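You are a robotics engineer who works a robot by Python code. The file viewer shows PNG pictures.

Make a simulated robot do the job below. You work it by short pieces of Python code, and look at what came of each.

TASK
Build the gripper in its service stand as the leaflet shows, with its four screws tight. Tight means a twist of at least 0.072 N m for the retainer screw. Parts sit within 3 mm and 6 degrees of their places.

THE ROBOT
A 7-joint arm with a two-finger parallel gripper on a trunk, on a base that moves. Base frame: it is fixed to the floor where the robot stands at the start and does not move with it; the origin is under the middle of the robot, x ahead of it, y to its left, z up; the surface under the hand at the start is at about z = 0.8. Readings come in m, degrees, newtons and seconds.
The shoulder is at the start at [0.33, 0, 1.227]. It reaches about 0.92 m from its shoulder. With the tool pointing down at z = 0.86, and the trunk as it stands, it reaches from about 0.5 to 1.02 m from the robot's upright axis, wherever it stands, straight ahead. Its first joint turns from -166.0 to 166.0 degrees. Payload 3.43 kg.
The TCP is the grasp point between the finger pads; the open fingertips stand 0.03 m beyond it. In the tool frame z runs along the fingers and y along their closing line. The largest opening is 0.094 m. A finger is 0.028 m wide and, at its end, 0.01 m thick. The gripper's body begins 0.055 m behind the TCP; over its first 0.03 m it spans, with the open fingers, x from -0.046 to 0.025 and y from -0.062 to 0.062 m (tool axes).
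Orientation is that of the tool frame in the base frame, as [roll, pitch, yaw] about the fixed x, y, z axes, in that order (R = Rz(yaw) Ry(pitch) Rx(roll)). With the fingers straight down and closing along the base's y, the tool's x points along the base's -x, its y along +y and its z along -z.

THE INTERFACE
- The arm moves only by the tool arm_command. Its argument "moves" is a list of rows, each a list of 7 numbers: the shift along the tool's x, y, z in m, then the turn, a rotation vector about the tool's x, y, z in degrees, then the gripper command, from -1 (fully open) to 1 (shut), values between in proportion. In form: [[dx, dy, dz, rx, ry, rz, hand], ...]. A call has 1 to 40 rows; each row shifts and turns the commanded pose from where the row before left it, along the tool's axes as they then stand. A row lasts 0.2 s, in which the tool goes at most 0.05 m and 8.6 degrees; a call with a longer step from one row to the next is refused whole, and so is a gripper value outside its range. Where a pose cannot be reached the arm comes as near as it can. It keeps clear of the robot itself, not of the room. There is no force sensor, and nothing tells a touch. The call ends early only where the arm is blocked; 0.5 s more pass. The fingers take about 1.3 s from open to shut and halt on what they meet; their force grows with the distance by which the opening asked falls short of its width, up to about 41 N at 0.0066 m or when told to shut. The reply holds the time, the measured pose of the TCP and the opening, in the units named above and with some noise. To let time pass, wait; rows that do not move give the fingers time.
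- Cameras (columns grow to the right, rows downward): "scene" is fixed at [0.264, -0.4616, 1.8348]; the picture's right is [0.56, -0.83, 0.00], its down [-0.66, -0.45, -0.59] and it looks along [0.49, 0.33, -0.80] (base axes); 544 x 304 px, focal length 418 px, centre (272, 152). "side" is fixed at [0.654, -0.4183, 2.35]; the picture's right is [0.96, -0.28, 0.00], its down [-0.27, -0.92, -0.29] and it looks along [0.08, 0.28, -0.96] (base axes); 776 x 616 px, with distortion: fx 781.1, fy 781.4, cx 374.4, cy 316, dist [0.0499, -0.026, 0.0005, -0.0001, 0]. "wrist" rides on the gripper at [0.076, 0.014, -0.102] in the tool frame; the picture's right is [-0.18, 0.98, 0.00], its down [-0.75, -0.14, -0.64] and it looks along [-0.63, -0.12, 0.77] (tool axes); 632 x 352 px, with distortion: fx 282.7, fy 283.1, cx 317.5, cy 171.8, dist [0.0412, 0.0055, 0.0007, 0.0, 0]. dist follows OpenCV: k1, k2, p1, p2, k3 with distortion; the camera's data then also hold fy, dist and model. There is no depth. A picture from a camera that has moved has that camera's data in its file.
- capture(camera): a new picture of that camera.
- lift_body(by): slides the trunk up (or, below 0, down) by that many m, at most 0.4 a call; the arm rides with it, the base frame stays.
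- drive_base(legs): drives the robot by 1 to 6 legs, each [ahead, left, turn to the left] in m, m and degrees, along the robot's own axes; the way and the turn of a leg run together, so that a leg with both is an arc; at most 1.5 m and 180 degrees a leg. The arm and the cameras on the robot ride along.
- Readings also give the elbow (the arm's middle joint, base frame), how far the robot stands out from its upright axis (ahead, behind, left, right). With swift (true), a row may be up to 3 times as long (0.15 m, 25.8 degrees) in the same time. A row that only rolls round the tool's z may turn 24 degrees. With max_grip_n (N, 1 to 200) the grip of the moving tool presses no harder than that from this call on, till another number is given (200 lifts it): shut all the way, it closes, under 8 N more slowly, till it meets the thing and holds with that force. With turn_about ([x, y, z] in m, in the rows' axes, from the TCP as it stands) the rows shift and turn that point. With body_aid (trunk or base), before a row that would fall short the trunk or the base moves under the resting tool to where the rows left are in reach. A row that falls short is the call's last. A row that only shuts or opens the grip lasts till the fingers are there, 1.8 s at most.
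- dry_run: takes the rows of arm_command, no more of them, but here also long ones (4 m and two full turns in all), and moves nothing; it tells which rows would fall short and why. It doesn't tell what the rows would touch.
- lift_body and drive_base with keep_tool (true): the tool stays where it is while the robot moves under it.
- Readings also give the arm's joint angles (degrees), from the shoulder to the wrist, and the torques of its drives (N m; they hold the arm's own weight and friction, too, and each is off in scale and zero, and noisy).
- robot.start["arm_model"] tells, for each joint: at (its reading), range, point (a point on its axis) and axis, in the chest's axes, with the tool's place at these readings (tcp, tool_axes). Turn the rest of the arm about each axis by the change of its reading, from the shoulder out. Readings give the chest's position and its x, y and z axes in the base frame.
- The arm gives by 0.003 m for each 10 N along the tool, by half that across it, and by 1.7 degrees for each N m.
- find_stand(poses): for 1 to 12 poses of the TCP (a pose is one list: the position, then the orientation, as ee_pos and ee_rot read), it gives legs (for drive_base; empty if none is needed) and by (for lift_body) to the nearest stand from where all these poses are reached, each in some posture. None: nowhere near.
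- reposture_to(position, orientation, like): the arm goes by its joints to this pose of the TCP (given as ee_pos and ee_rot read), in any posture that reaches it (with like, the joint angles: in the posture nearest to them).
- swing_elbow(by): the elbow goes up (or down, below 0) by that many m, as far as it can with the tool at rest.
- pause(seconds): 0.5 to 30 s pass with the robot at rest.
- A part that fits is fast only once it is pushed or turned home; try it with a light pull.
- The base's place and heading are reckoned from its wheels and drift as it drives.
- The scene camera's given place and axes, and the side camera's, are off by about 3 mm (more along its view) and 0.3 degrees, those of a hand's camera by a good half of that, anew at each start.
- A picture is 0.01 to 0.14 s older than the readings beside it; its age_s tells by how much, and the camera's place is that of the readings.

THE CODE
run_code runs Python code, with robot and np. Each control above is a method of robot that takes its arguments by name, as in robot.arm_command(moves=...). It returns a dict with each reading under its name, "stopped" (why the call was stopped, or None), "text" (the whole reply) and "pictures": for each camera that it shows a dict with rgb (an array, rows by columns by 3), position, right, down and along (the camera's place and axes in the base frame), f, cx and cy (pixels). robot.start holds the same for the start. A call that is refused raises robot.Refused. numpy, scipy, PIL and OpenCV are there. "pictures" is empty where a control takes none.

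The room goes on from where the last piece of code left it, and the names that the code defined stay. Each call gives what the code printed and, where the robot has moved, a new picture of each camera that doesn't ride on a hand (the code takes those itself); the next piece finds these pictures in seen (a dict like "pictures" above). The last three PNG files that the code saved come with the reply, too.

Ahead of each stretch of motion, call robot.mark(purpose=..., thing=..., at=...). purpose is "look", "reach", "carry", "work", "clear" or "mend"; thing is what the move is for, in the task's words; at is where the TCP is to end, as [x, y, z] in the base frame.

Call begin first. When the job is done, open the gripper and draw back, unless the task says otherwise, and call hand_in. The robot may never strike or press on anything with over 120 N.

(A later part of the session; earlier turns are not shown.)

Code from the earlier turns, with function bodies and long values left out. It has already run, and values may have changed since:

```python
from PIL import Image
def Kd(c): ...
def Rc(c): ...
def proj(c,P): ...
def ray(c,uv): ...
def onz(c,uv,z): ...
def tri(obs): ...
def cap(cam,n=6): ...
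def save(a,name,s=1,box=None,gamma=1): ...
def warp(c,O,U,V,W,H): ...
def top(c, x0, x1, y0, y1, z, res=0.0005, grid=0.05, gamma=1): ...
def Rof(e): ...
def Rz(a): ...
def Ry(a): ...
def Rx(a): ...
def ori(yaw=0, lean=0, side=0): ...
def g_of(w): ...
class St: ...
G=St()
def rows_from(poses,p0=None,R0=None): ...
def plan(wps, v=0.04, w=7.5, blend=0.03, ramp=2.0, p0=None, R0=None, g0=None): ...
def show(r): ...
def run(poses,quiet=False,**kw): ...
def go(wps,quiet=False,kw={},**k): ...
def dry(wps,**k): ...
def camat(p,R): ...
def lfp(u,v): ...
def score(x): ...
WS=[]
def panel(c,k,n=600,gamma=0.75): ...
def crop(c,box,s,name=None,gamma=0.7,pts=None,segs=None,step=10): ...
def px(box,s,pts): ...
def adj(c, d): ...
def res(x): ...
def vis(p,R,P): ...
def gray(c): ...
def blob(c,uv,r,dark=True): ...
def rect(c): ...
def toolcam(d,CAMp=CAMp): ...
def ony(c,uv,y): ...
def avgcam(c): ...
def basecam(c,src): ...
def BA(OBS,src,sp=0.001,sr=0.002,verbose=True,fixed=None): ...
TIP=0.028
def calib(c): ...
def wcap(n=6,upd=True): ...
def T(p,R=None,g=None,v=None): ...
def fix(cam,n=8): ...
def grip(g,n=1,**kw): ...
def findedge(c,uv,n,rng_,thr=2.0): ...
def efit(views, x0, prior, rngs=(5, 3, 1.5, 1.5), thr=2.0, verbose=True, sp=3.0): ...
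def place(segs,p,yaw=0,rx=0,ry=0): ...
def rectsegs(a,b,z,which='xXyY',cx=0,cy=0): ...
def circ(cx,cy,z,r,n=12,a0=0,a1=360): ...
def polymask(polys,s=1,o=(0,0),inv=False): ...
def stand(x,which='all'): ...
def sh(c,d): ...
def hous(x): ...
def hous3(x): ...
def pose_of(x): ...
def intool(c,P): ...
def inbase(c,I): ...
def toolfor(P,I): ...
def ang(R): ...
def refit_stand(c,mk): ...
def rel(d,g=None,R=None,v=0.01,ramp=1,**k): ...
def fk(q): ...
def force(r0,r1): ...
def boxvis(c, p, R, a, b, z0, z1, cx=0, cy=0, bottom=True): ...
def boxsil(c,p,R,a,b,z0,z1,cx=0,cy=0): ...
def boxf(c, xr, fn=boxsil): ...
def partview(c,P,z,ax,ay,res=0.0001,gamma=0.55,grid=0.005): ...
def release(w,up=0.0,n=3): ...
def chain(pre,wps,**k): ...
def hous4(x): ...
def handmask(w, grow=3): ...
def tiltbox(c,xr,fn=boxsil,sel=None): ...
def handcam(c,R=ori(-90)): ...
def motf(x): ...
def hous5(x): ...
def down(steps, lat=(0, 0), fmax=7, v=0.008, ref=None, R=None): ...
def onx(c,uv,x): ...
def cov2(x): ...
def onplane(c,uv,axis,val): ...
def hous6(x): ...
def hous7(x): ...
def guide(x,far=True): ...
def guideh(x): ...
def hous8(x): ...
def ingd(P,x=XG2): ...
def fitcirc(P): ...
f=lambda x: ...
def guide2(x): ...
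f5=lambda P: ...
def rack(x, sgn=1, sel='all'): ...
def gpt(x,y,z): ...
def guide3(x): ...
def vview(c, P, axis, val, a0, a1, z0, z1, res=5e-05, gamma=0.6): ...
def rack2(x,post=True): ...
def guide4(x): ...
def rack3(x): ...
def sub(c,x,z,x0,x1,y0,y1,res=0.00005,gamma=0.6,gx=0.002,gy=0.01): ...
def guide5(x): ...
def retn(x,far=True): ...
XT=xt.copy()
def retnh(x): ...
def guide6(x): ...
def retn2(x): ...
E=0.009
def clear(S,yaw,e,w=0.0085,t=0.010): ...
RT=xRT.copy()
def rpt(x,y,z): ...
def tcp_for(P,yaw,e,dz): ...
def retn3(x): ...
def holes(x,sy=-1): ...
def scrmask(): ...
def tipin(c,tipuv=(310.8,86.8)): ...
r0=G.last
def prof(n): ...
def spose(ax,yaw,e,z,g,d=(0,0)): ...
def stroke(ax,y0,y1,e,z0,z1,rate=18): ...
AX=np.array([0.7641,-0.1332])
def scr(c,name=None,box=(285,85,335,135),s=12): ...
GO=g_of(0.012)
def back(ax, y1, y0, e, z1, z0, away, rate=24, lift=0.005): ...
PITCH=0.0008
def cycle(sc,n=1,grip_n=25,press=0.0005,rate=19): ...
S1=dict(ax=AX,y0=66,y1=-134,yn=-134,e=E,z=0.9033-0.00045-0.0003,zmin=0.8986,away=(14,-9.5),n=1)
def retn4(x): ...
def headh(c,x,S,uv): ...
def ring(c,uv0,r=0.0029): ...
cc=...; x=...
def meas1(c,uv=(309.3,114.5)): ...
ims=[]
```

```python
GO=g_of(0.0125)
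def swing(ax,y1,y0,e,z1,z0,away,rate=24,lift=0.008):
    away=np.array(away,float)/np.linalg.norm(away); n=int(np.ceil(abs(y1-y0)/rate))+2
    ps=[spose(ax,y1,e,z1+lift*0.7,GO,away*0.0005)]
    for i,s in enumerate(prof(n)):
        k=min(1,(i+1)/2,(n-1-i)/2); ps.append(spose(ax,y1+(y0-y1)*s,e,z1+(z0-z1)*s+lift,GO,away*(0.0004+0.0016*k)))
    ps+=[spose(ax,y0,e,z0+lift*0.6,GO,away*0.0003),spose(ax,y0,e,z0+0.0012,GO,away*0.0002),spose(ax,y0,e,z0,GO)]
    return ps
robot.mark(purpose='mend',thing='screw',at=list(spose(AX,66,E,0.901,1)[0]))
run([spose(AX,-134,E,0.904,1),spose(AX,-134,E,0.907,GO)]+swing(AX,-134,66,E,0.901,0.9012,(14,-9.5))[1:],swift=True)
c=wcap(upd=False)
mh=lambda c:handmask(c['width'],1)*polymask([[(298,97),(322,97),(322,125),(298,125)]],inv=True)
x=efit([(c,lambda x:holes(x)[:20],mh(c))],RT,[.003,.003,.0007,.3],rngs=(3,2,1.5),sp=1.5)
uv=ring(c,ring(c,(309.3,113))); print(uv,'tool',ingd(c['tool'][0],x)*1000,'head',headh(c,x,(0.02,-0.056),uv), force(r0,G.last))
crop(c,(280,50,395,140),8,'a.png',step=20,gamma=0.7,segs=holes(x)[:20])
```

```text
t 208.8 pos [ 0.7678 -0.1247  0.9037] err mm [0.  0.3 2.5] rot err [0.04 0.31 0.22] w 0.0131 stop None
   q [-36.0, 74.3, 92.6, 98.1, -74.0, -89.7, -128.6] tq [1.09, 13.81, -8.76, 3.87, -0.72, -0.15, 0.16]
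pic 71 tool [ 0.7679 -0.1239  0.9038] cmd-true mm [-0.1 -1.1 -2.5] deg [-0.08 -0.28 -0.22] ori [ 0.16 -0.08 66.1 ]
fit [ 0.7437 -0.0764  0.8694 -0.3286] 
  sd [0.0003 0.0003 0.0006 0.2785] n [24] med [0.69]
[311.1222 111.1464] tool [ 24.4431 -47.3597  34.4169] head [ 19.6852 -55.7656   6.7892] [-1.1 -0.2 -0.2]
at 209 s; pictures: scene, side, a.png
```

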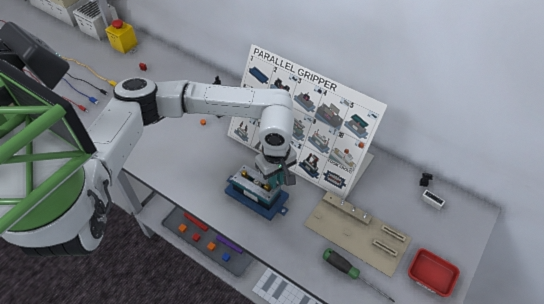

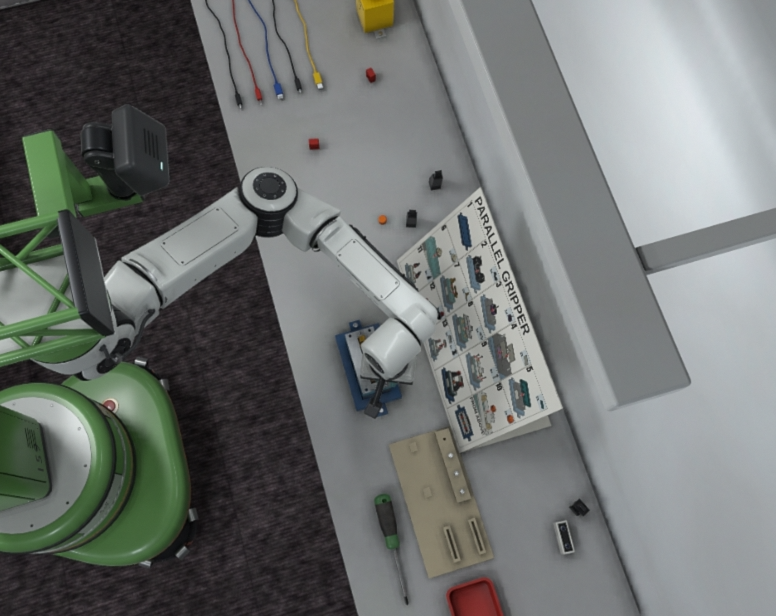

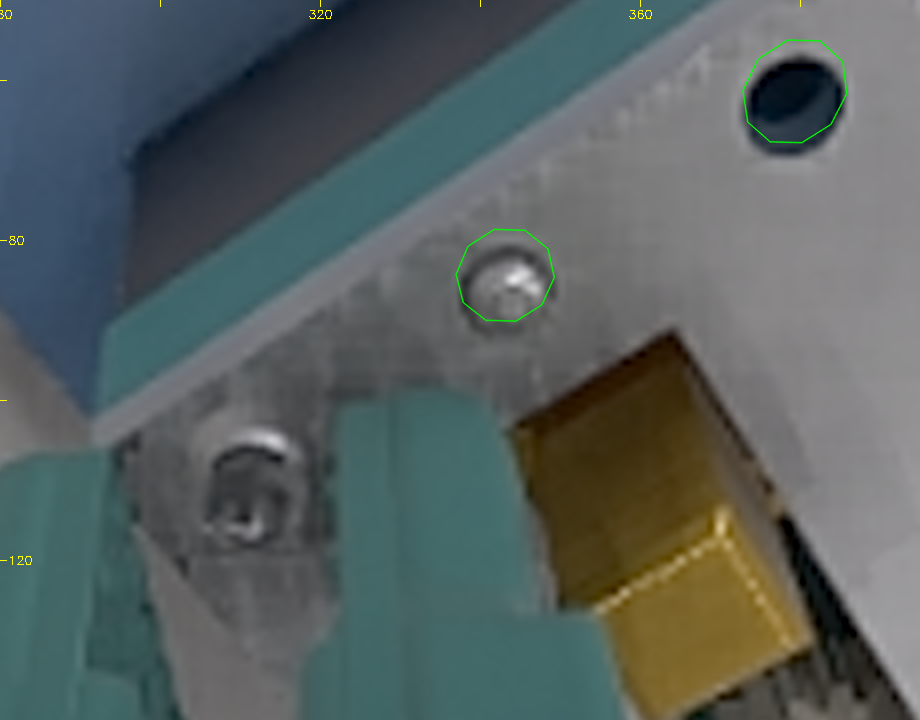

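```python
for l in G.log[-12:]:
    r=l[3]; print(r['time'],'chest z',r['chest position'][2],'trunk',r['trunk travel left (down, up)'],'errz',round((r['ee_pos'][2]-l[0][2])*1000,1),'w',r['width'],'tq',r['joint torques'],'elbow',r['elbow'])
print(G.last['text'])
r=robot.pause(seconds=1.0); G.last=r; show(r); print(r['chest position'])
```

```text
157.1 chest z 1.2262 trunk [-0.422, 0.188] errz 0.3 w 0.0083 tq [1.18, 13.96, -8.07, 4.43, -0.81, -0.16, 0.15] elbow [0.6287, 0.1699, 1.0882]
158.2 chest z 1.2262 trunk [-0.422, 0.188] errz 0.0 w 0.0083 tq [1.07, 13.55, -8.54, 4.86, -0.81, -0.22, 0.14] elbow [0.6267, 0.172, 1.0842]
159.3 chest z 1.2262 trunk [-0.422, 0.188] errz 0.1 w 0.0083 tq [0.77, 13.55, -8.51, 4.78, -0.73, -0.19, 0.21] elbow [0.6255, 0.172, 1.0755]
159.9 chest z 1.2262 trunk [-0.422, 0.188] errz 1.6 w 0.0082 tq [0.73, 12.67, -7.39, 4.07, -0.59, 0.0, 0.07] elbow [0.6266, 0.1724, 1.0753]
163.6 chest z 1.2264 trunk [-0.422, 0.188] errz 1.8 w 0.0083 tq [1.21, 14.29, -7.82, 1.99, -0.7, -0.25, 0.19] elbow [0.6562, 0.1724, 1.1637]
170.3 chest z 1.2259 trunk [-0.422, 0.188] errz 1.9 w 0.0072 tq [1.37, 14.8, -8.24, 2.24, -0.31, -0.09, 0.18] elbow [0.6566, 0.17, 1.1668]
177.3 chest z 1.2265 trunk [-0.422, 0.188] errz 1.4 w 0.0077 tq [-0.08, 14.74, -8.21, 1.72, -0.52, -0.31, 0.18] elbow [0.6569, 0.1684, 1.1699]
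184.4 chest z 1.2252 trunk [-0.422, 0.188] errz 1.6 w 0.0075 tq [1.98, 13.62, -8.05, 1.25, -0.4, -0.02, 0.12] elbow [0.6584, 0.1693, 1.1733]
191.4 chest z 1.2284 trunk [-0.422, 0.188] errz 6.4 w 0.0 tq [-1.0, 13.22, -4.44, 1.4, 0.15, -0.77, 0.18] elbow [0.6537, 0.1663, 1.1776]
198.4 chest z 1.2215 trunk [-0.422, 0.188] errz 6.7 w 0.0 tq [1.86, 13.41, -6.33, 1.36, -0.1, 0.39, 0.14] elbow [0.6595, 0.1676, 1.1772]
205.3 chest z 1.226 trunk [-0.418, 0.192] errz 6.2 w 0.0 tq [0.37, 13.57, -6.06, 1.95, 0.0, 0.05, 0.14] elbow [0.6622, 0.1667, 1.1757]
208.8 chest z 1.223 trunk [-0.418, 0.192] errz 2.5 w 0.0131 tq [1.09, 13.81, -8.76, 3.87, -0.72, -0.15, 0.16] elbow [0.6403, 0.1785, 1.1217]
time: 208.8
ee_pos: [0.7678, -0.1247, 0.9037]
ee_rot: [179.9, 0.1, -113.9]
width: 0.0131
joint angles: [-36.0, 74.3, 92.6, 98.1, -74.0, -89.7, -128.6]
joint torques: [1.09, 13.81, -8.76, 3.87, -0.72, -0.15, 0.16]
elbow: [0.6403, 0.1785, 1.1217]
joints allow a turn about the tool's z of: [300.0, -50.0]
trunk travel left (down, up): [-0.418, 0.192]
robot x, y, heading: [0.0017, 0.0062, 0.0]
stands out: [0.871, 0.45, 0.29, 0.29]
chest position: [0.3318, -0.0006, 1.223]
chest axes: [[1.0, 0.0, -0.0002], [0.0, 1.0, 0.0], [0.0002, 0.0, 1.0]]
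t 209.8 pos [ 0.7678 -0.1247  0.9038] err mm [0.  0.3 2.6] rot err [-0.    0.22  0.22] w 0.0131 stop None
   q [-36.0, 74.4, 92.6, 98.1, -74.0, -89.7, -128.5] tq [0.85, 14.4, -8.65, 3.81, -0.82, -0.21, 0.1]
[0.3318, -0.0006, 1.223]
at 210 s; pictures: scene, side
```

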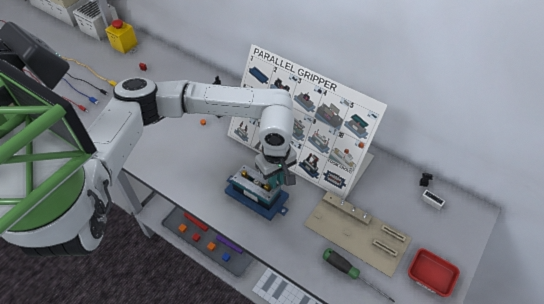

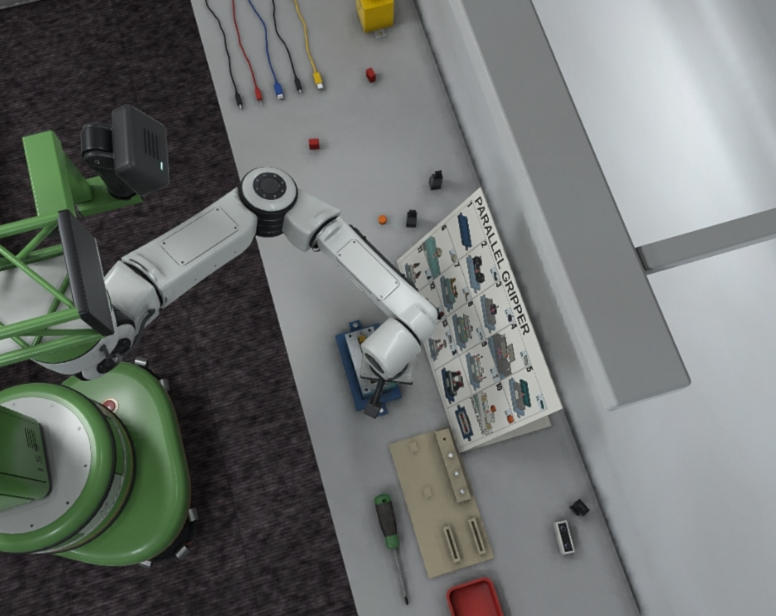

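```python
def holefit(c,sy=-1,skip=2,x0=None):
    # the two free holes at this end, found first as blobs
    x=np.array(RT if x0 is None else x0,float); sx=[0.02,0,-0.02][skip]
    P=x[:3]+Rz(x[3])@[sx,sy*0.056,0]; uv=blob(c,proj(c,P)[0],9); d=onz(c,[uv],x[2])[0]-P; x[:2]+=d[:2]
    k=[0,1] if skip==2 else [1,2]
    return efit([(c,lambda x:np.concatenate([holes(x,sy)[10*i:10*i+10] for i in k]),handmask(c['width'],1))],x,[.002,.002,.0007,.2],rngs=(1.5,1.2),sp=1.5,verbose=False)
x=holefit(c); uv=ring(c,ring(c,(310.7,111.7))); print(x,uv,'tool',ingd(c['tool'][0],x)*1000,'head',headh(c,x,(0.02,-0.056),uv))
r0=G.last
F=down([0.002],lat=(-0.0005,-0.0005),fmax=3,v=0.003); show(G.last)
c=wcap(upd=False)
x=holefit(c); uv=ring(c,ring(c,(310,113))); print(x,uv,'tool',ingd(c['tool'][0],x)*1000,'head',headh(c,x,(0.02,-0.056),uv))
crop(c,(280,50,395,140),8,'a.png',step=20,gamma=0.7,segs=holes(x)[:20])
```

```text
[ 0.7439 -0.0757  0.8698 -0.0916] [311.4424 110.7805] tool [ 24.0213 -48.1866  33.9961] head [ 19.6534 -55.7408   4.2325]
down 2.0 mm  F [-0.6  0.5  0.8] lag mm [ 0.4 -1.2 -1.2] w 0.0131 None
t 210.5 pos [ 0.7677 -0.1264  0.9006] err mm [ 0.4 -0.9  1.4] rot err [-0.    0.22  0.22] w 0.0131 stop None
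   q [-36.0, 74.2, 92.8, 98.1, -73.8, -89.6, -128.6] tq [1.35, 13.85, -8.95, 3.46, -0.75, -0.15, 0.14]
pic 72 tool [ 0.7678 -0.1257  0.9015] cmd-true mm [-0.5  0.2 -2.3] deg [-0.1  -0.22 -0.16] ori [ 0.15 -0.15 66.05]
[ 0.7447 -0.0769  0.8696 -0.0777] [310.0392 114.9693] tool [ 23.168  -48.763   31.9021] head [ 19.9104 -55.9314   4.8792]
at 211 s; pictures: scene, side, a.png
```

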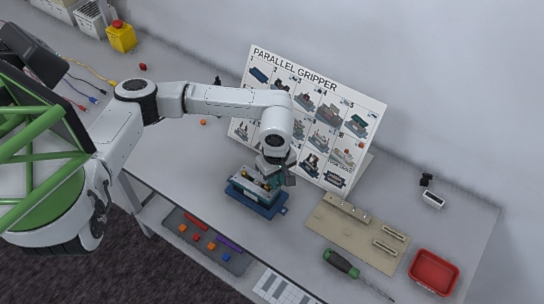

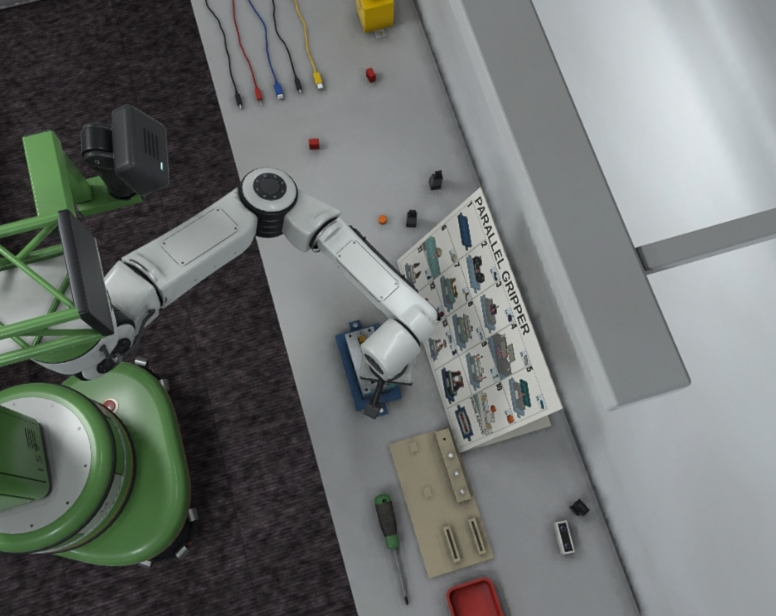

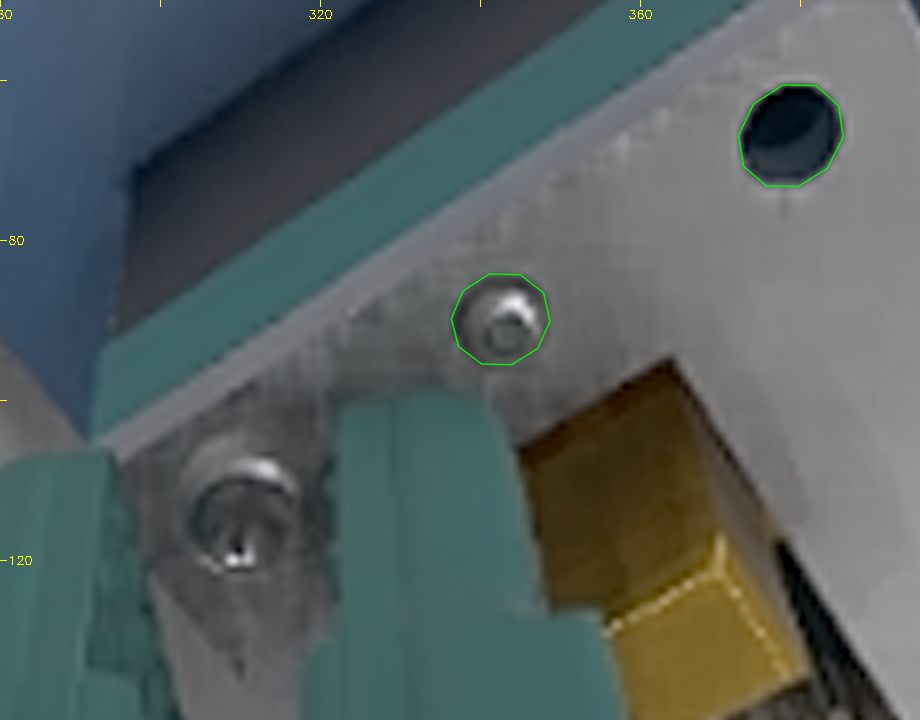

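```python
def run2(poses,e,quiet=True,**kw):
    # poses of the point e along the tool's x
    o=np.array([e,0,0.]); rows=np.round(rows_from(poses,G.p+G.R@o,G.R),7); rows[:,:6][np.abs(rows[:,:6])<2e-7]=0
    r=robot.arm_command(moves=rows.tolist(),turn_about=[e,0,0],**kw)
    q,G.R,G.g=poses[-1]; G.R=G.R.copy(); G.p=q-G.R@o; G.last=r; G.log.append((G.p.copy(),G.R.copy(),G.g,{k:v for k,v in r.items() if k!='pictures'}))
    if r['stopped']: print('STOPPED',r['text'])
    if not quiet: show(r)
    return r
def ap(ax,yaw,z,g,d=(0,0)): return (np.array([ax[0]+d[0],ax[1]+d[1],z]),G.Roff@ori(yaw),g)
def rolls(ax,y0,y1,z,g,d=(0,0),rate=23.5):
    n=int(np.ceil(abs(y1-y0)/rate+0.9)); w=np.ones(n); w[0]=w[-1]=0.55
    if n<3: w[:]=1
    return [ap(ax,y0+(y1-y0)*s,z,g,d) for s in np.cumsum(w)/w.sum()]
z=G.p[2]-0.0003
r=run2([ap(AX,66,z,GO),ap(AX,66,z,1)]+rolls(AX,66,-134,z,1),E,quiet=False,max_grip_n=25); print(r['elbow'],r['trunk travel left (down, up)'])
c=wcap(upd=False); meas1(c); scr(c,'a.png')
```

```text
Traceback (most recent call last):
  File "code92", line 16, in <module>
    r=run2([ap(AX,66,z,GO),ap(AX,66,z,1)]+rolls(AX,66,-134,z,1),E,quiet=False,max_grip_n=25); print(r['elbow'],r['trunk travel left (down, up)'])
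  File "code92", line 5, in run2
    r=robot.arm_command(moves=rows.tolist(),turn_about=[e,0,0],**kw)
Refused: row 4 steps farther than a row can; nothing moved
at 211 s; pictures: scene, side
```

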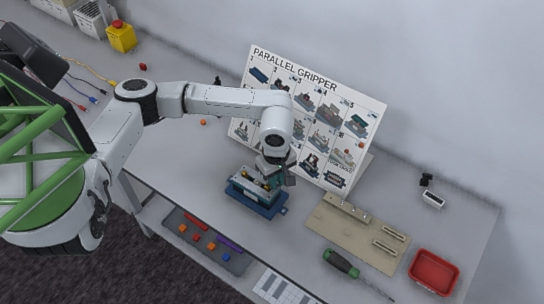

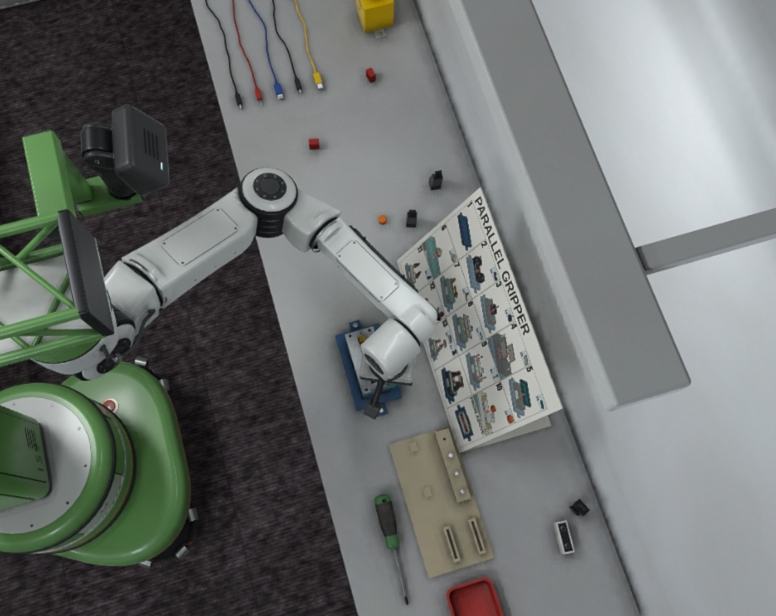

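```python
for a in(8,10,12,14,16,18,20):
    try: robot.arm_command(moves=[[0,0,0,0,0,a,G.g],[0.5,0,0,0,0,0,G.g]],turn_about=[E,0,0])
    except robot.Refused as ex: print(a,ex)
```

```text
8 row 2 steps farther than a row can; nothing moved
10 row 2 steps farther than a row can; nothing moved
12 row 2 steps farther than a row can; nothing moved
14 row 1 steps farther than a row can; nothing moved
16 row 1 steps farther than a row can; nothing moved
18 row 1 steps farther than a row can; nothing moved
20 row 1 steps farther than a row can; nothing moved
at 211 s; pictures: scene, side
```

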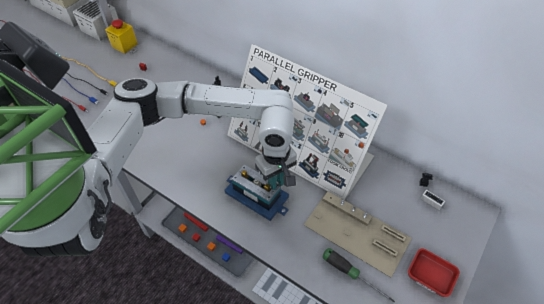

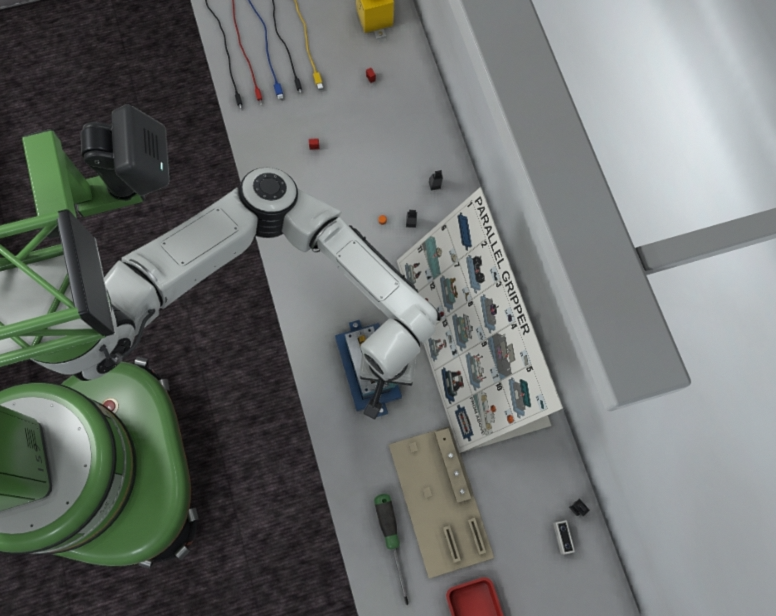

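```python
def stroke(ax,y0,y1,e,z0,z1,rate=12.4):
    n=int(np.ceil(abs(y1-y0)/rate+0.8)); w=np.ones(n); w[0]=w[-1]=0.6
    if n<3: w[:]=1
    return [spose(ax,y0+(y1-y0)*s,e,z0+(z1-z0)*s,1) for s in np.cumsum(w)/w.sum()]
def swing(ax,y1,y0,e,z1,z0,away,lift=0.019):
    away=np.array(away,float)/np.linalg.norm(away); d=away*0.0005
    a=spose(ax,y1,e,z1+lift,GO,d)[0]; b=spose(ax,y0,e,z0+lift,GO,d)[0]; sg=np.sign(y0-y1)
    ps=[spose(ax,y1,e,z1+0.006,GO,d),(a+(b-a)*0.05-[0,0,0.002],G.Roff@ori(y1+sg*8),GO)]
    a2=a+(b-a)*0.05-[0,0,0.002]; b2=b-(b-a)*0.05; ya,yb=y1+sg*8,y0-sg*8
    n=int(max(np.ceil(abs(yb-ya)/23.5),np.ceil(np.linalg.norm(b2-a2)/0.00195)))
    ps+=[(a2+(b2-a2)*s,G.Roff@ori(ya+(yb-ya)*s),GO) for s in np.arange(1,n+1)/n]
    ps+=[spose(ax,y0,e,z0+lift-0.002,GO,d),spose(ax,y0,e,z0+0.008,GO,d),spose(ax,y0,e,z0+0.002,GO,d*0.4),spose(ax,y0,e,z0,GO)]
    return ps
z=G.p[2]-0.0003
robot.mark(purpose='work',thing='screw',at=list(spose(AX,-134,E,z,1)[0]))
r=run([spose(AX,66,E,z,GO),spose(AX,66,E,z,1)]+stroke(AX,66,-134,E,z,z),max_grip_n=25); print(r['elbow'],r['trunk travel left (down, up)'])
c=wcap(upd=False); meas1(c); scr(c,'a.png')
```

```text
t 215.4 pos [ 0.7563 -0.1398  0.9004] err mm [-1.5 -0.1  1.5] rot err [-0.1   0.26  2.12] w 0.0069 stop None
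   q [-32.5, 84.8, 103.1, 98.8, -82.8, -78.1, 64.3] tq [0.32, 15.25, -9.37, 1.07, 0.39, -0.04, 0.98]
[0.6618, 0.1678, 1.1806] [-0.418, 0.192]
pic 73 tool [ 0.7576 -0.1393  0.9015] cmd-true mm [ 0.2 -0.4 -2.6] deg [ 0.14 -0.31 -2.12] ori [  -0.08   -0.03 -132.  ]
   ring [308.7473 112.8907] tool [ 14.1452 -62.5475  31.7944] head [ 19.7013 -55.5639   4.2121]
at 215 s; pictures: scene, side, a.png
```

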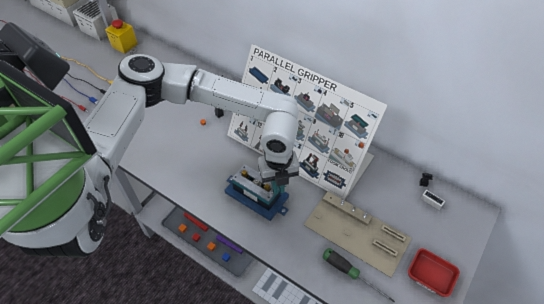

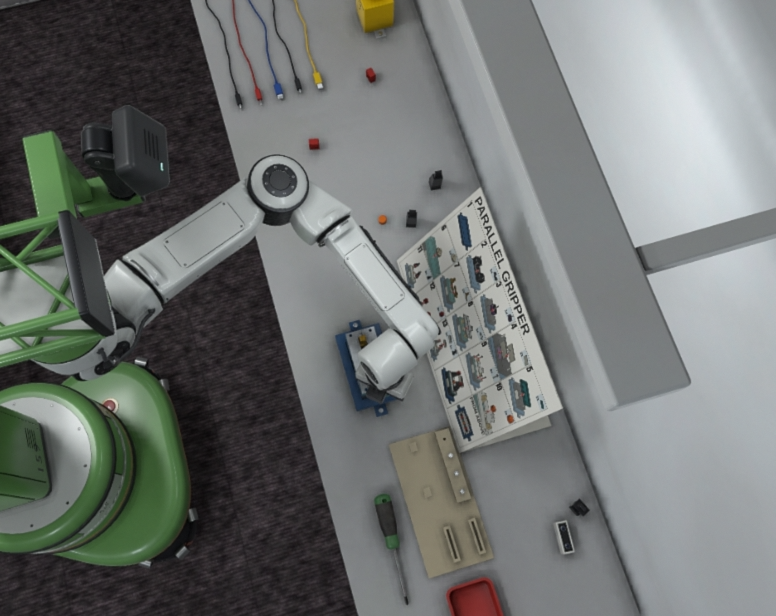

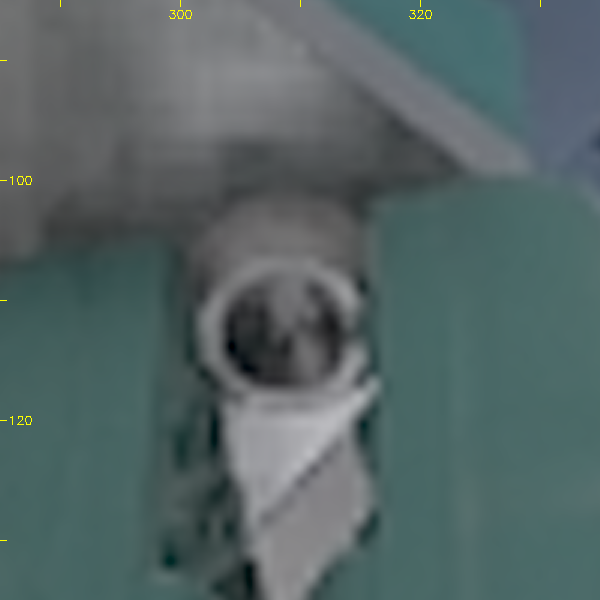

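```python
save(np.hstack([crop(WS[67],(215,50,365,170),6,gamma=0.7),crop(c,(215,50,365,170),6,gamma=0.7)]),'a.png')
for k in(67,73):
    cc=WS[k]; x=efit([(cc,retn4,None)],RT,[.003,.003,.001,.6],rngs=(3,2,1.5),sp=2)
```

```text
fit [ 0.7432 -0.0774  0.8689 -0.3279] 
  sd [0.0001 0.0001 0.0003 0.122 ] n [164] med [0.21]
fit [ 0.7443 -0.0765  0.8698 -0.7564] 
  sd [0.0001 0.0001 0.0002 0.117 ] n [164] med [0.15]
at 215 s; pictures: a.png
```

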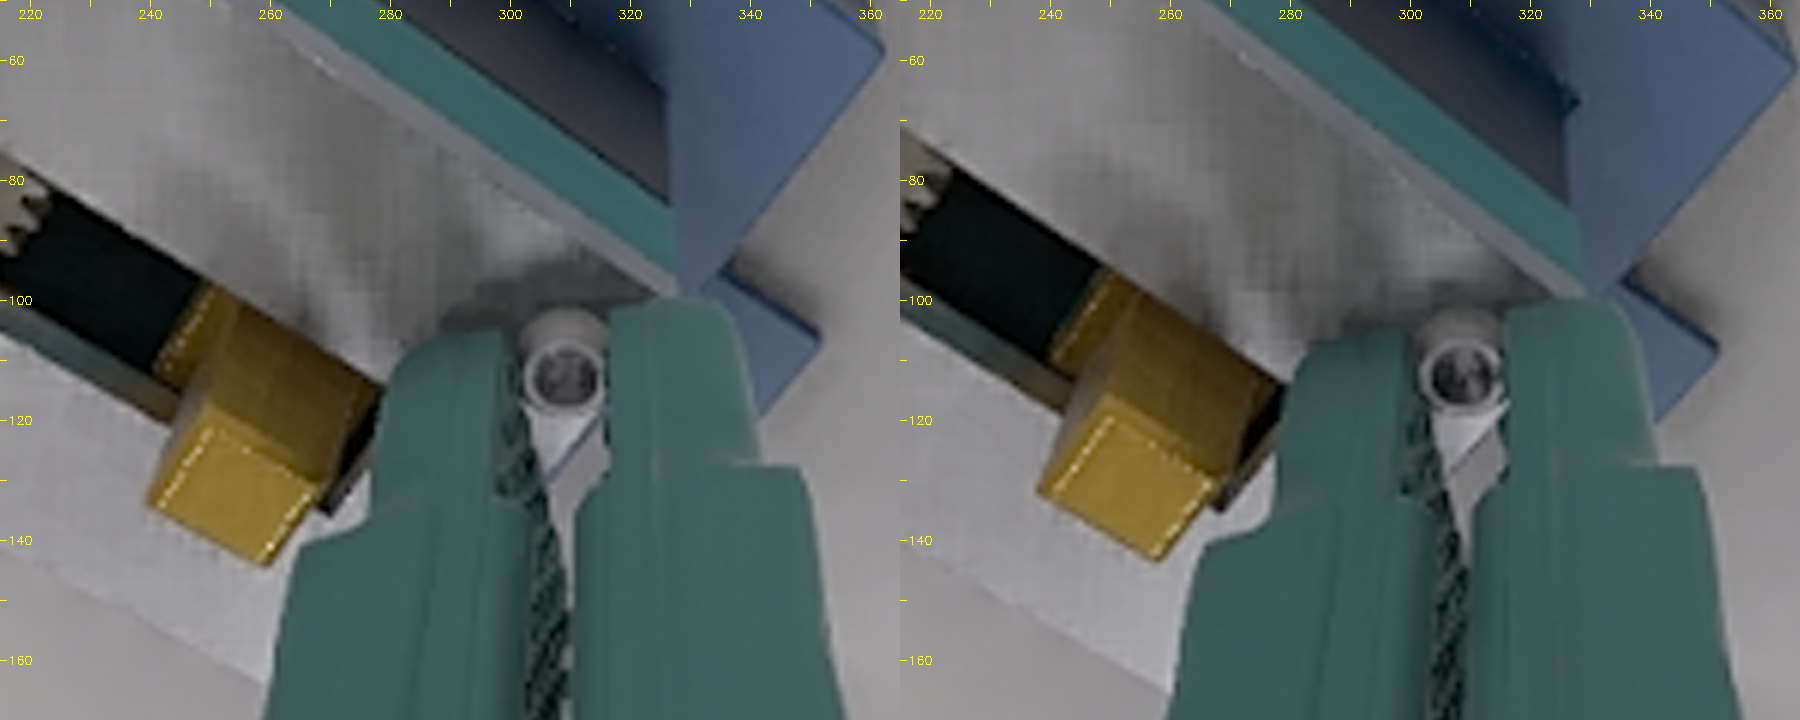

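```python
robot.mark(purpose='clear',thing='screw',at=list(G.p+[0,0,0.03]))
G.off=np.array([0.0002,-0.0008,-0.0022])
s2=np.array([0.8455,-0.2937,0.835])
pre=[(G.p.copy(),Rz(1.5)@G.R,1),(G.p.copy(),Rz(1.5)@G.R,GO)]
run(chain(pre,[(G.p+[0,0,0.03],None,GO,0.015)]),quiet=True,max_grip_n=25)
c=wcap(upd=False); a=scr(c,box=(285,65,335,115))
robot.mark(purpose='reach',thing='screw',at=list(s2+[0,-E,0.025]))
go([T(s2+[-0.015,0.015,0.085],ori(-90),g_of(0.022)),T(s2+[0,-E,TIP+0.014],ori(-90),g_of(0.022),0.02)])
c=wcap()
def headtop(c,P):
    uv=proj(c,[P])[0]; g=gray(c); best=None
    uv=blob(c,uv,8.5); return uv
uv=headtop(c,s2); o=onz(c,[uv],0.835)[0]; print(uv,o)
b=crop(c,(285,75,335,125),12,None,gamma=0.7,pts=[o]); save(np.hstack([a,b]),'a.png')
```

```text
pic 74 tool [ 0.7572 -0.1394  0.9317] cmd-true mm [ 0.7 -0.3 -2.8] deg [ 0.17 -0.03  0.11] ori [   0.23   -0.2  -132.72]
t 219.8 pos [ 0.8461 -0.3029  0.878 ] err mm [0.4 0.6 3.2] rot err [ 0.11 -0.04 -0.08] w 0.0223 stop None
   q [-3.2, 79.6, 97.4, 59.8, -84.2, -78.5, 32.3] tq [0.15, 18.33, -7.59, 2.08, -0.74, -0.14, 0.09]
pic 75 tool [ 0.8464 -0.303   0.8778] cmd-true mm [-0.7 -0.5 -3. ] deg [-0.12  0.16  0.14] ori [  0.5   -0.16 -90.26]
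[309.9243 100.3127] [ 0.8465 -0.2944  0.835 ]
at 220 s; pictures: scene, side, a.png
```

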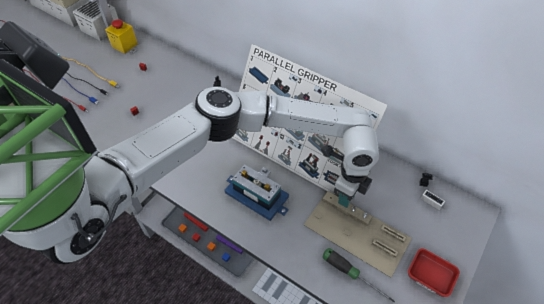

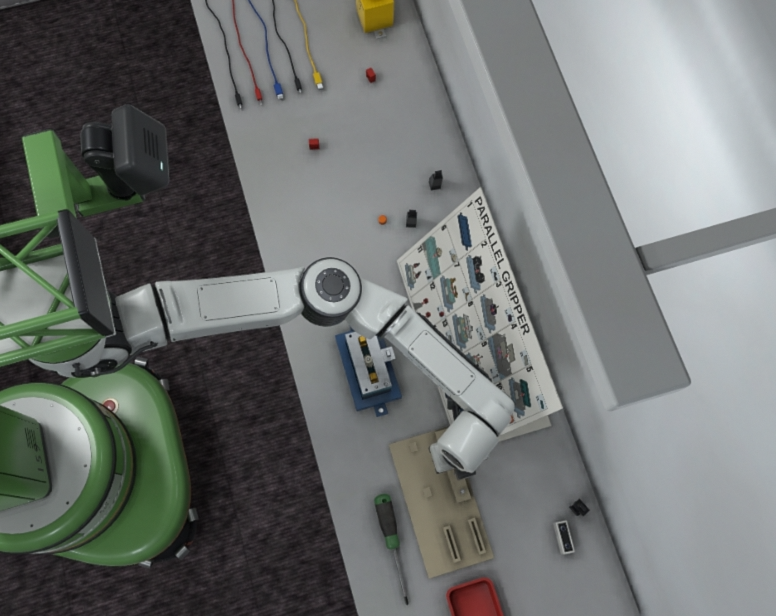

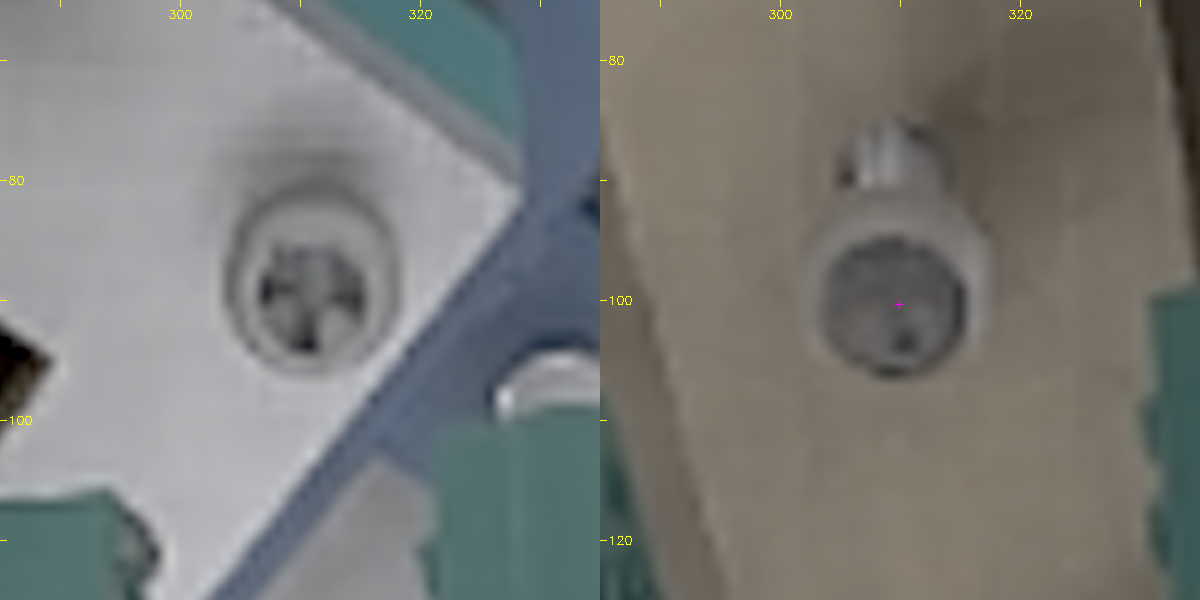

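```python
def pick_screw(o,H,yaw,mid):
    pg=np.array([o[0],o[1]-E,0.8595])
    go([T(pg,ori(-90),g_of(0.018))],v=0.01,quiet=True)
    grip(1,max_grip_n=25)
    p0=G.p.copy(); G.off=np.array([0.0005,-0.0008,-0.0026])
    p,R=tcp_for(H,yaw,E,0.0545+0.004)
    robot.mark(purpose='carry',thing='screw',at=list(p-[0,0,0.025]))
    wps=[(p0+[0,0,0.012],None,1,0.008),(p0+[-0.002,0,0.035],None,1,0.015)]+mid+[T(p+[0,0,0.018],R,1),T(p,R,1,0.008)]
    go(wps,w=8.2)
    return wcap(upd=False)
RT=np.array([0.7436,-0.0770,0.8697,-0.5])
H2=rpt(-0.02,0.056,0)
c=pick_screw(o,H2,100,[T([0.815,-0.235,0.94],ori(-55),1),T([0.765,-0.11,0.96],ori(30),1)])
crop(c,(230,20,390,150),6,'a.png',step=20,gamma=0.8,pts=[rpt(sx,0.056,0) for sx in(-.02,0,.02)])
```

```text
t 222.1 pos [ 0.8464 -0.3038  0.858 ] err mm [0.6 0.1 1.5] rot err [0.02 0.44 0.26] w 0.008 stop None
   q [-2.5, 79.0, 99.2, 57.5, -85.9, -76.5, 33.4] tq [0.73, 18.19, -7.73, 1.68, -0.74, -0.11, 0.12]
t 228.6 pos [ 0.7226 -0.0121  0.926 ] err mm [-0.4  0.7  0.4] rot err [-0.01  0.02  0.06] w 0.008 stop None
   q [-55.0, 82.4, 98.7, 111.4, -80.0, -84.7, -157.7] tq [1.18, 12.68, -8.26, 2.67, -0.85, -0.14, 0.18]
pic 76 tool [ 0.7235 -0.0112  0.9266] cmd-true mm [-0.5 -1.5 -1. ] deg [-0.04 -0.15 -0.01] ori [  0.21   0.29 100.16]
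at 229 s; pictures: scene, side, a.png
```

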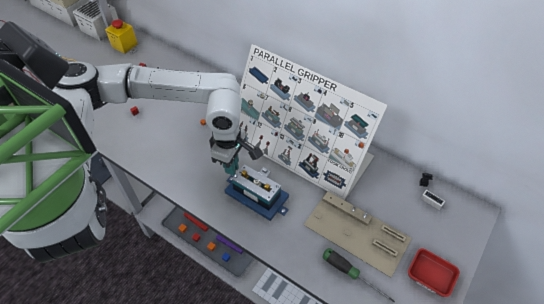

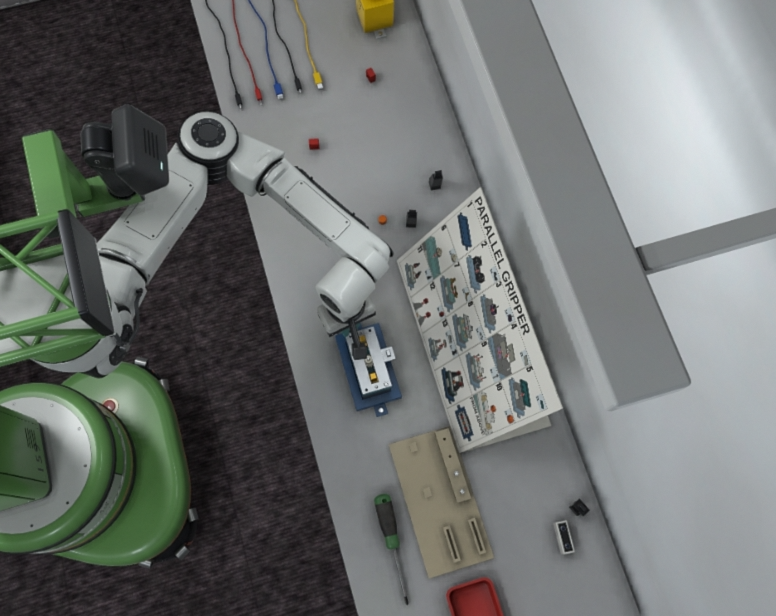

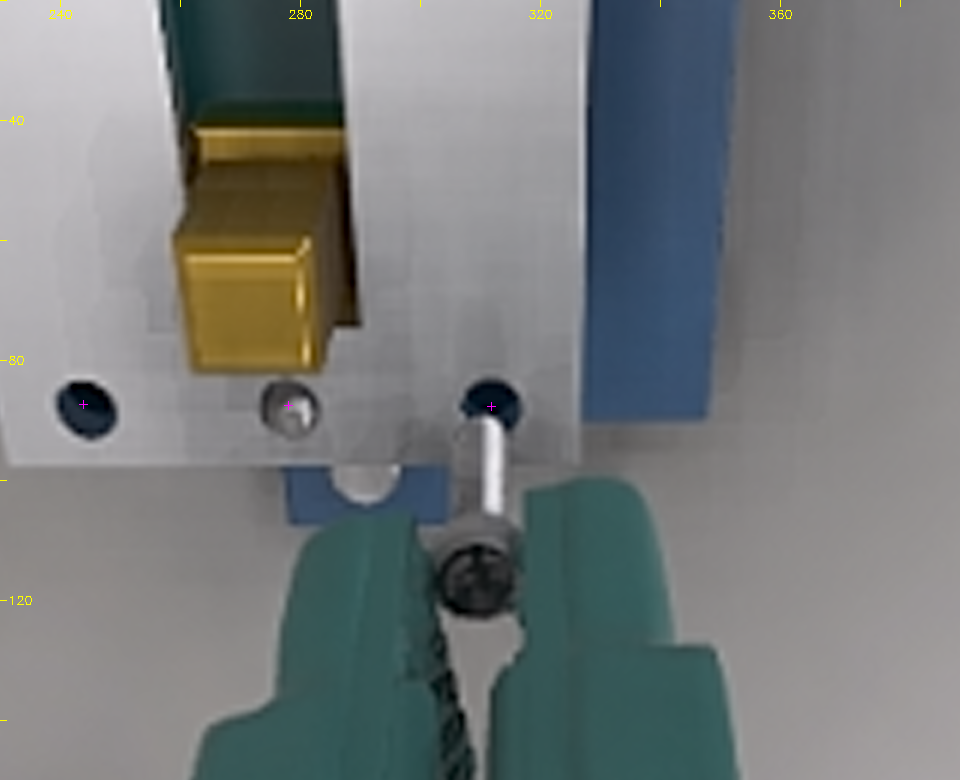

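```python
import inspect
c=wcap(n=10,upd=False)
crop(c,(230,50,390,150),6,'a.png',gamma=0.6)
Image.fromarray(np.clip(c['rgb'],0,255).astype(np.uint8)).resize((1264,704),Image.BICUBIC).save('b.png')
```

```text
pic 77 tool [ 0.7235 -0.0112  0.9266] cmd-true mm [-0.5 -1.5 -1. ] deg [-0.04 -0.15 -0.01] ori [  0.21   0.29 100.16]
at 229 s; pictures: a.png, b.png
```

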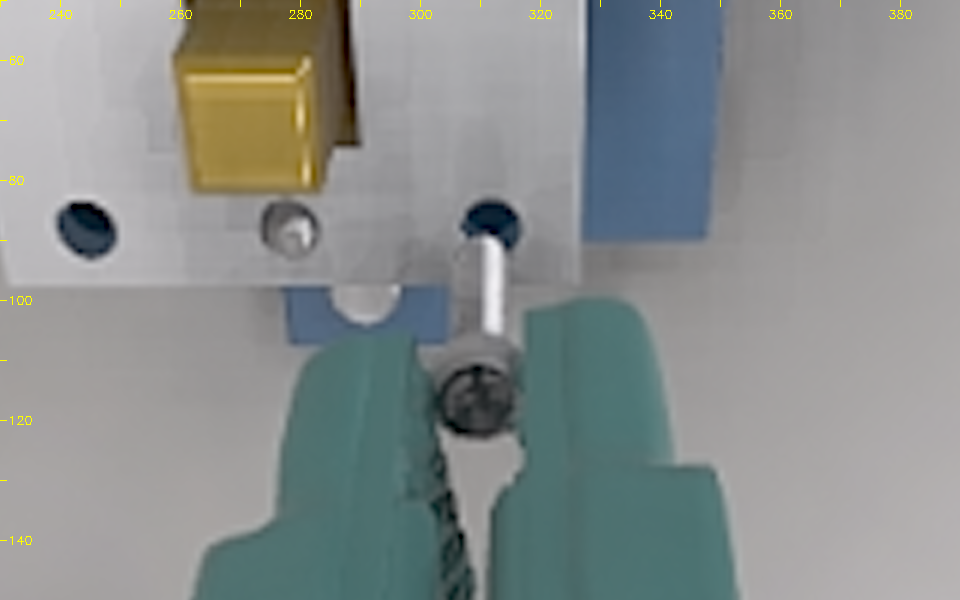

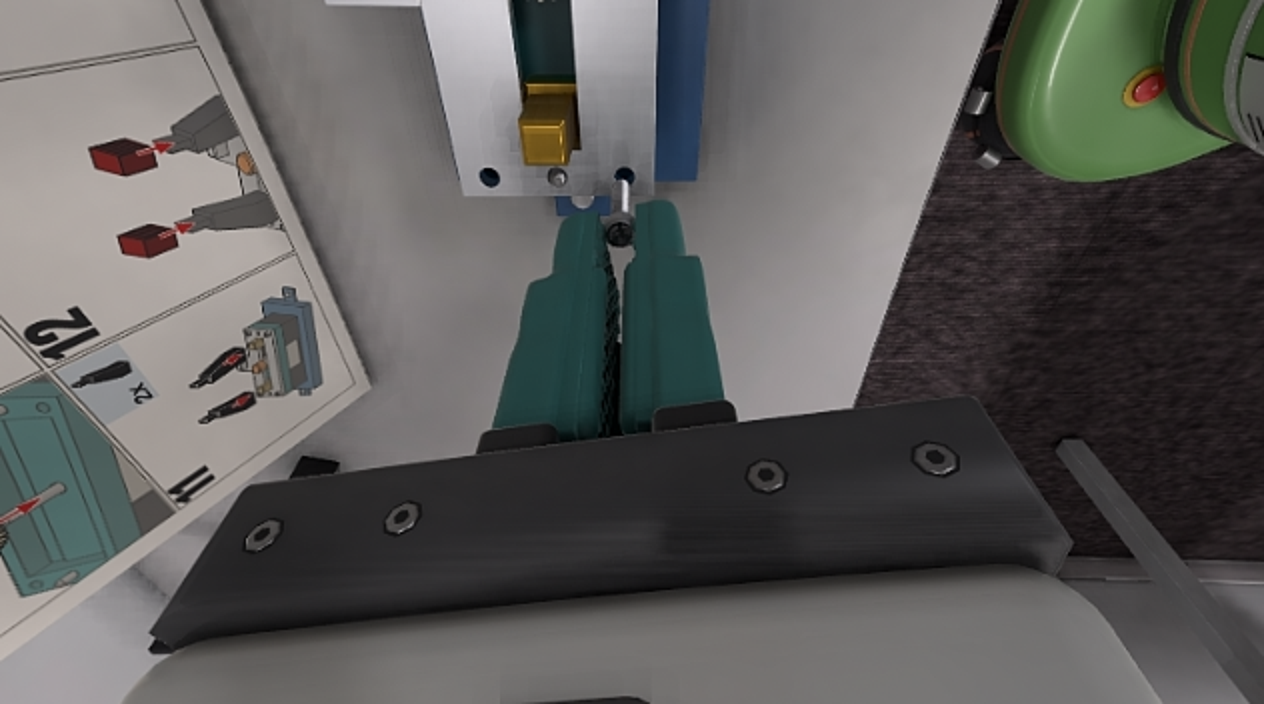

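```python
x=holefit(c,sy=1,skip=0); print('holefit',x)
mk=polymask([[(304,88),(316,88),(316,106),(303,106)]],inv=True)*handmask(c['width'],1)
x2=efit([(c,lambda x:holes(x,1),mk)],x,[.002,.002,.0007,.2],rngs=(1.5,1.2),sp=1.2)
h=handcam(c)
uvh=blob(c,(309.4,116.7),8.5); print('head',uvh, onz(h,[uvh],-0.026), onz(h,[uvh],-0.0265))
for z in(-0.0535,-0.0545,-0.0555): print(z,onz(h,[(310.5,89.3)],z))
print('tip in ret',ingd(tipin(c,(310.5,89.3)),x2)*1000)
for k in range(66,77):
    w=WS[k]; print(k,np.round(w['tool'][0],4),w['width'],np.round(w['cmd'][0]-w['tool'][0],4))
crop(c,(290,70,335,130),14,'a.png',gamma=0.6,segs=holes(x2,1))
```

```text
holefit [ 0.7434 -0.0764  0.8697 -0.461 ]
fit [ 0.7437 -0.0763  0.8692 -0.294 ] 
  sd [0.0002 0.0002 0.0004 0.1439] n [46] med [0.15]
head [308.5571 117.1003] [[-0.0008  0.0074 -0.026 ]] [[-0.0009  0.0072 -0.0265]]
-0.0535 [[ 0.0002  0.0101 -0.0535]]
-0.0545 [[ 0.0001  0.0097 -0.0545]]
-0.0555 [[-0.      0.0092 -0.0555]]
tip in ret [-19.5996  57.5165   2.8481]
66 [ 0.7576 -0.1394  0.9027] 0.0077 [ 0.0003 -0.0002 -0.0016]
67 [ 0.7572 -0.1398  0.9025] 0.0075 [ 0.0006  0.0002 -0.0018]
68 [ 0.7581 -0.1398  0.9054] 0.0 [-0.0003  0.0002 -0.0064]
69 [ 0.7579 -0.1388  0.9046] 0.0 [-0.0001 -0.0008 -0.0058]
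70 [ 0.758  -0.1395  0.905 ] 0.0 [-0.0002 -0.0002 -0.0062]
71 [ 0.7679 -0.1239  0.9038] 0.0131 [-0.0001 -0.0011 -0.0025]
72 [ 0.7678 -0.1257  0.9015] 0.0131 [-0.0005  0.0002 -0.0023]
73 [ 0.7576 -0.1393  0.9015] 0.0069 [ 0.0002 -0.0004 -0.0026]
74 [ 0.7572 -0.1394  0.9317] 0.0121 [ 0.0007 -0.0003 -0.0028]
75 [ 0.8464 -0.303   0.8778] 0.0223 [-0.0007 -0.0005 -0.003 ]
76 [ 0.7235 -0.0112  0.9266] 0.008 [-0.0005 -0.0015 -0.001 ]
at 229 s; pictures: a.png
```

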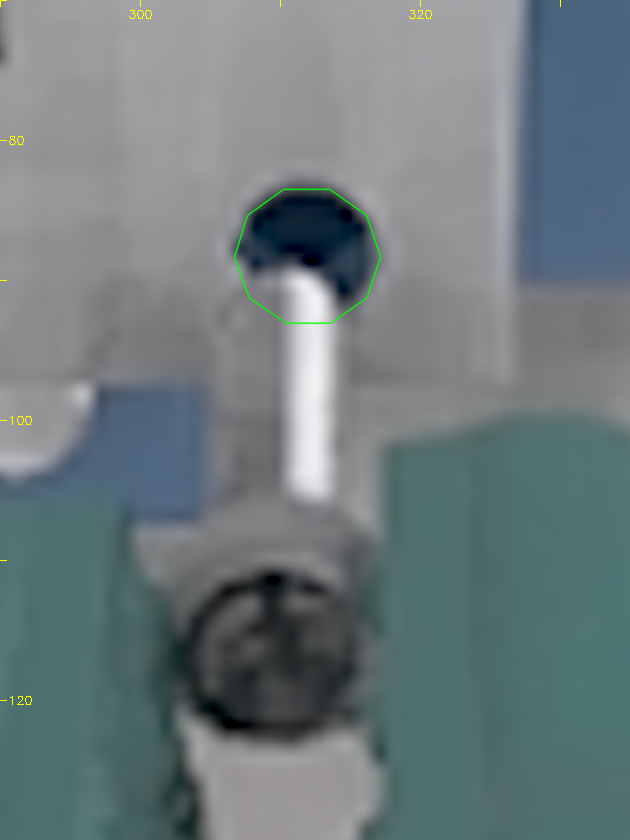

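```python
F=down([0.006],lat=(-0.0003,-0.0013),fmax=5,v=0.004)
c=wcap(upd=False); crop(c,(270,60,350,135),10,'a.png',gamma=0.6)
```

```text
down 6.0 mm  F [-0.9 -0.4 -0.7] lag mm [ 0.8 -0.4  0.3] w 0.008 None
pic 78 tool [ 0.7229 -0.0129  0.921 ] cmd-true mm [-0.2 -1.2 -1.4] deg [-0.   -0.09 -0.05] ori [  0.13   0.29 100.19]
at 230 s; pictures: scene, side, a.png
```

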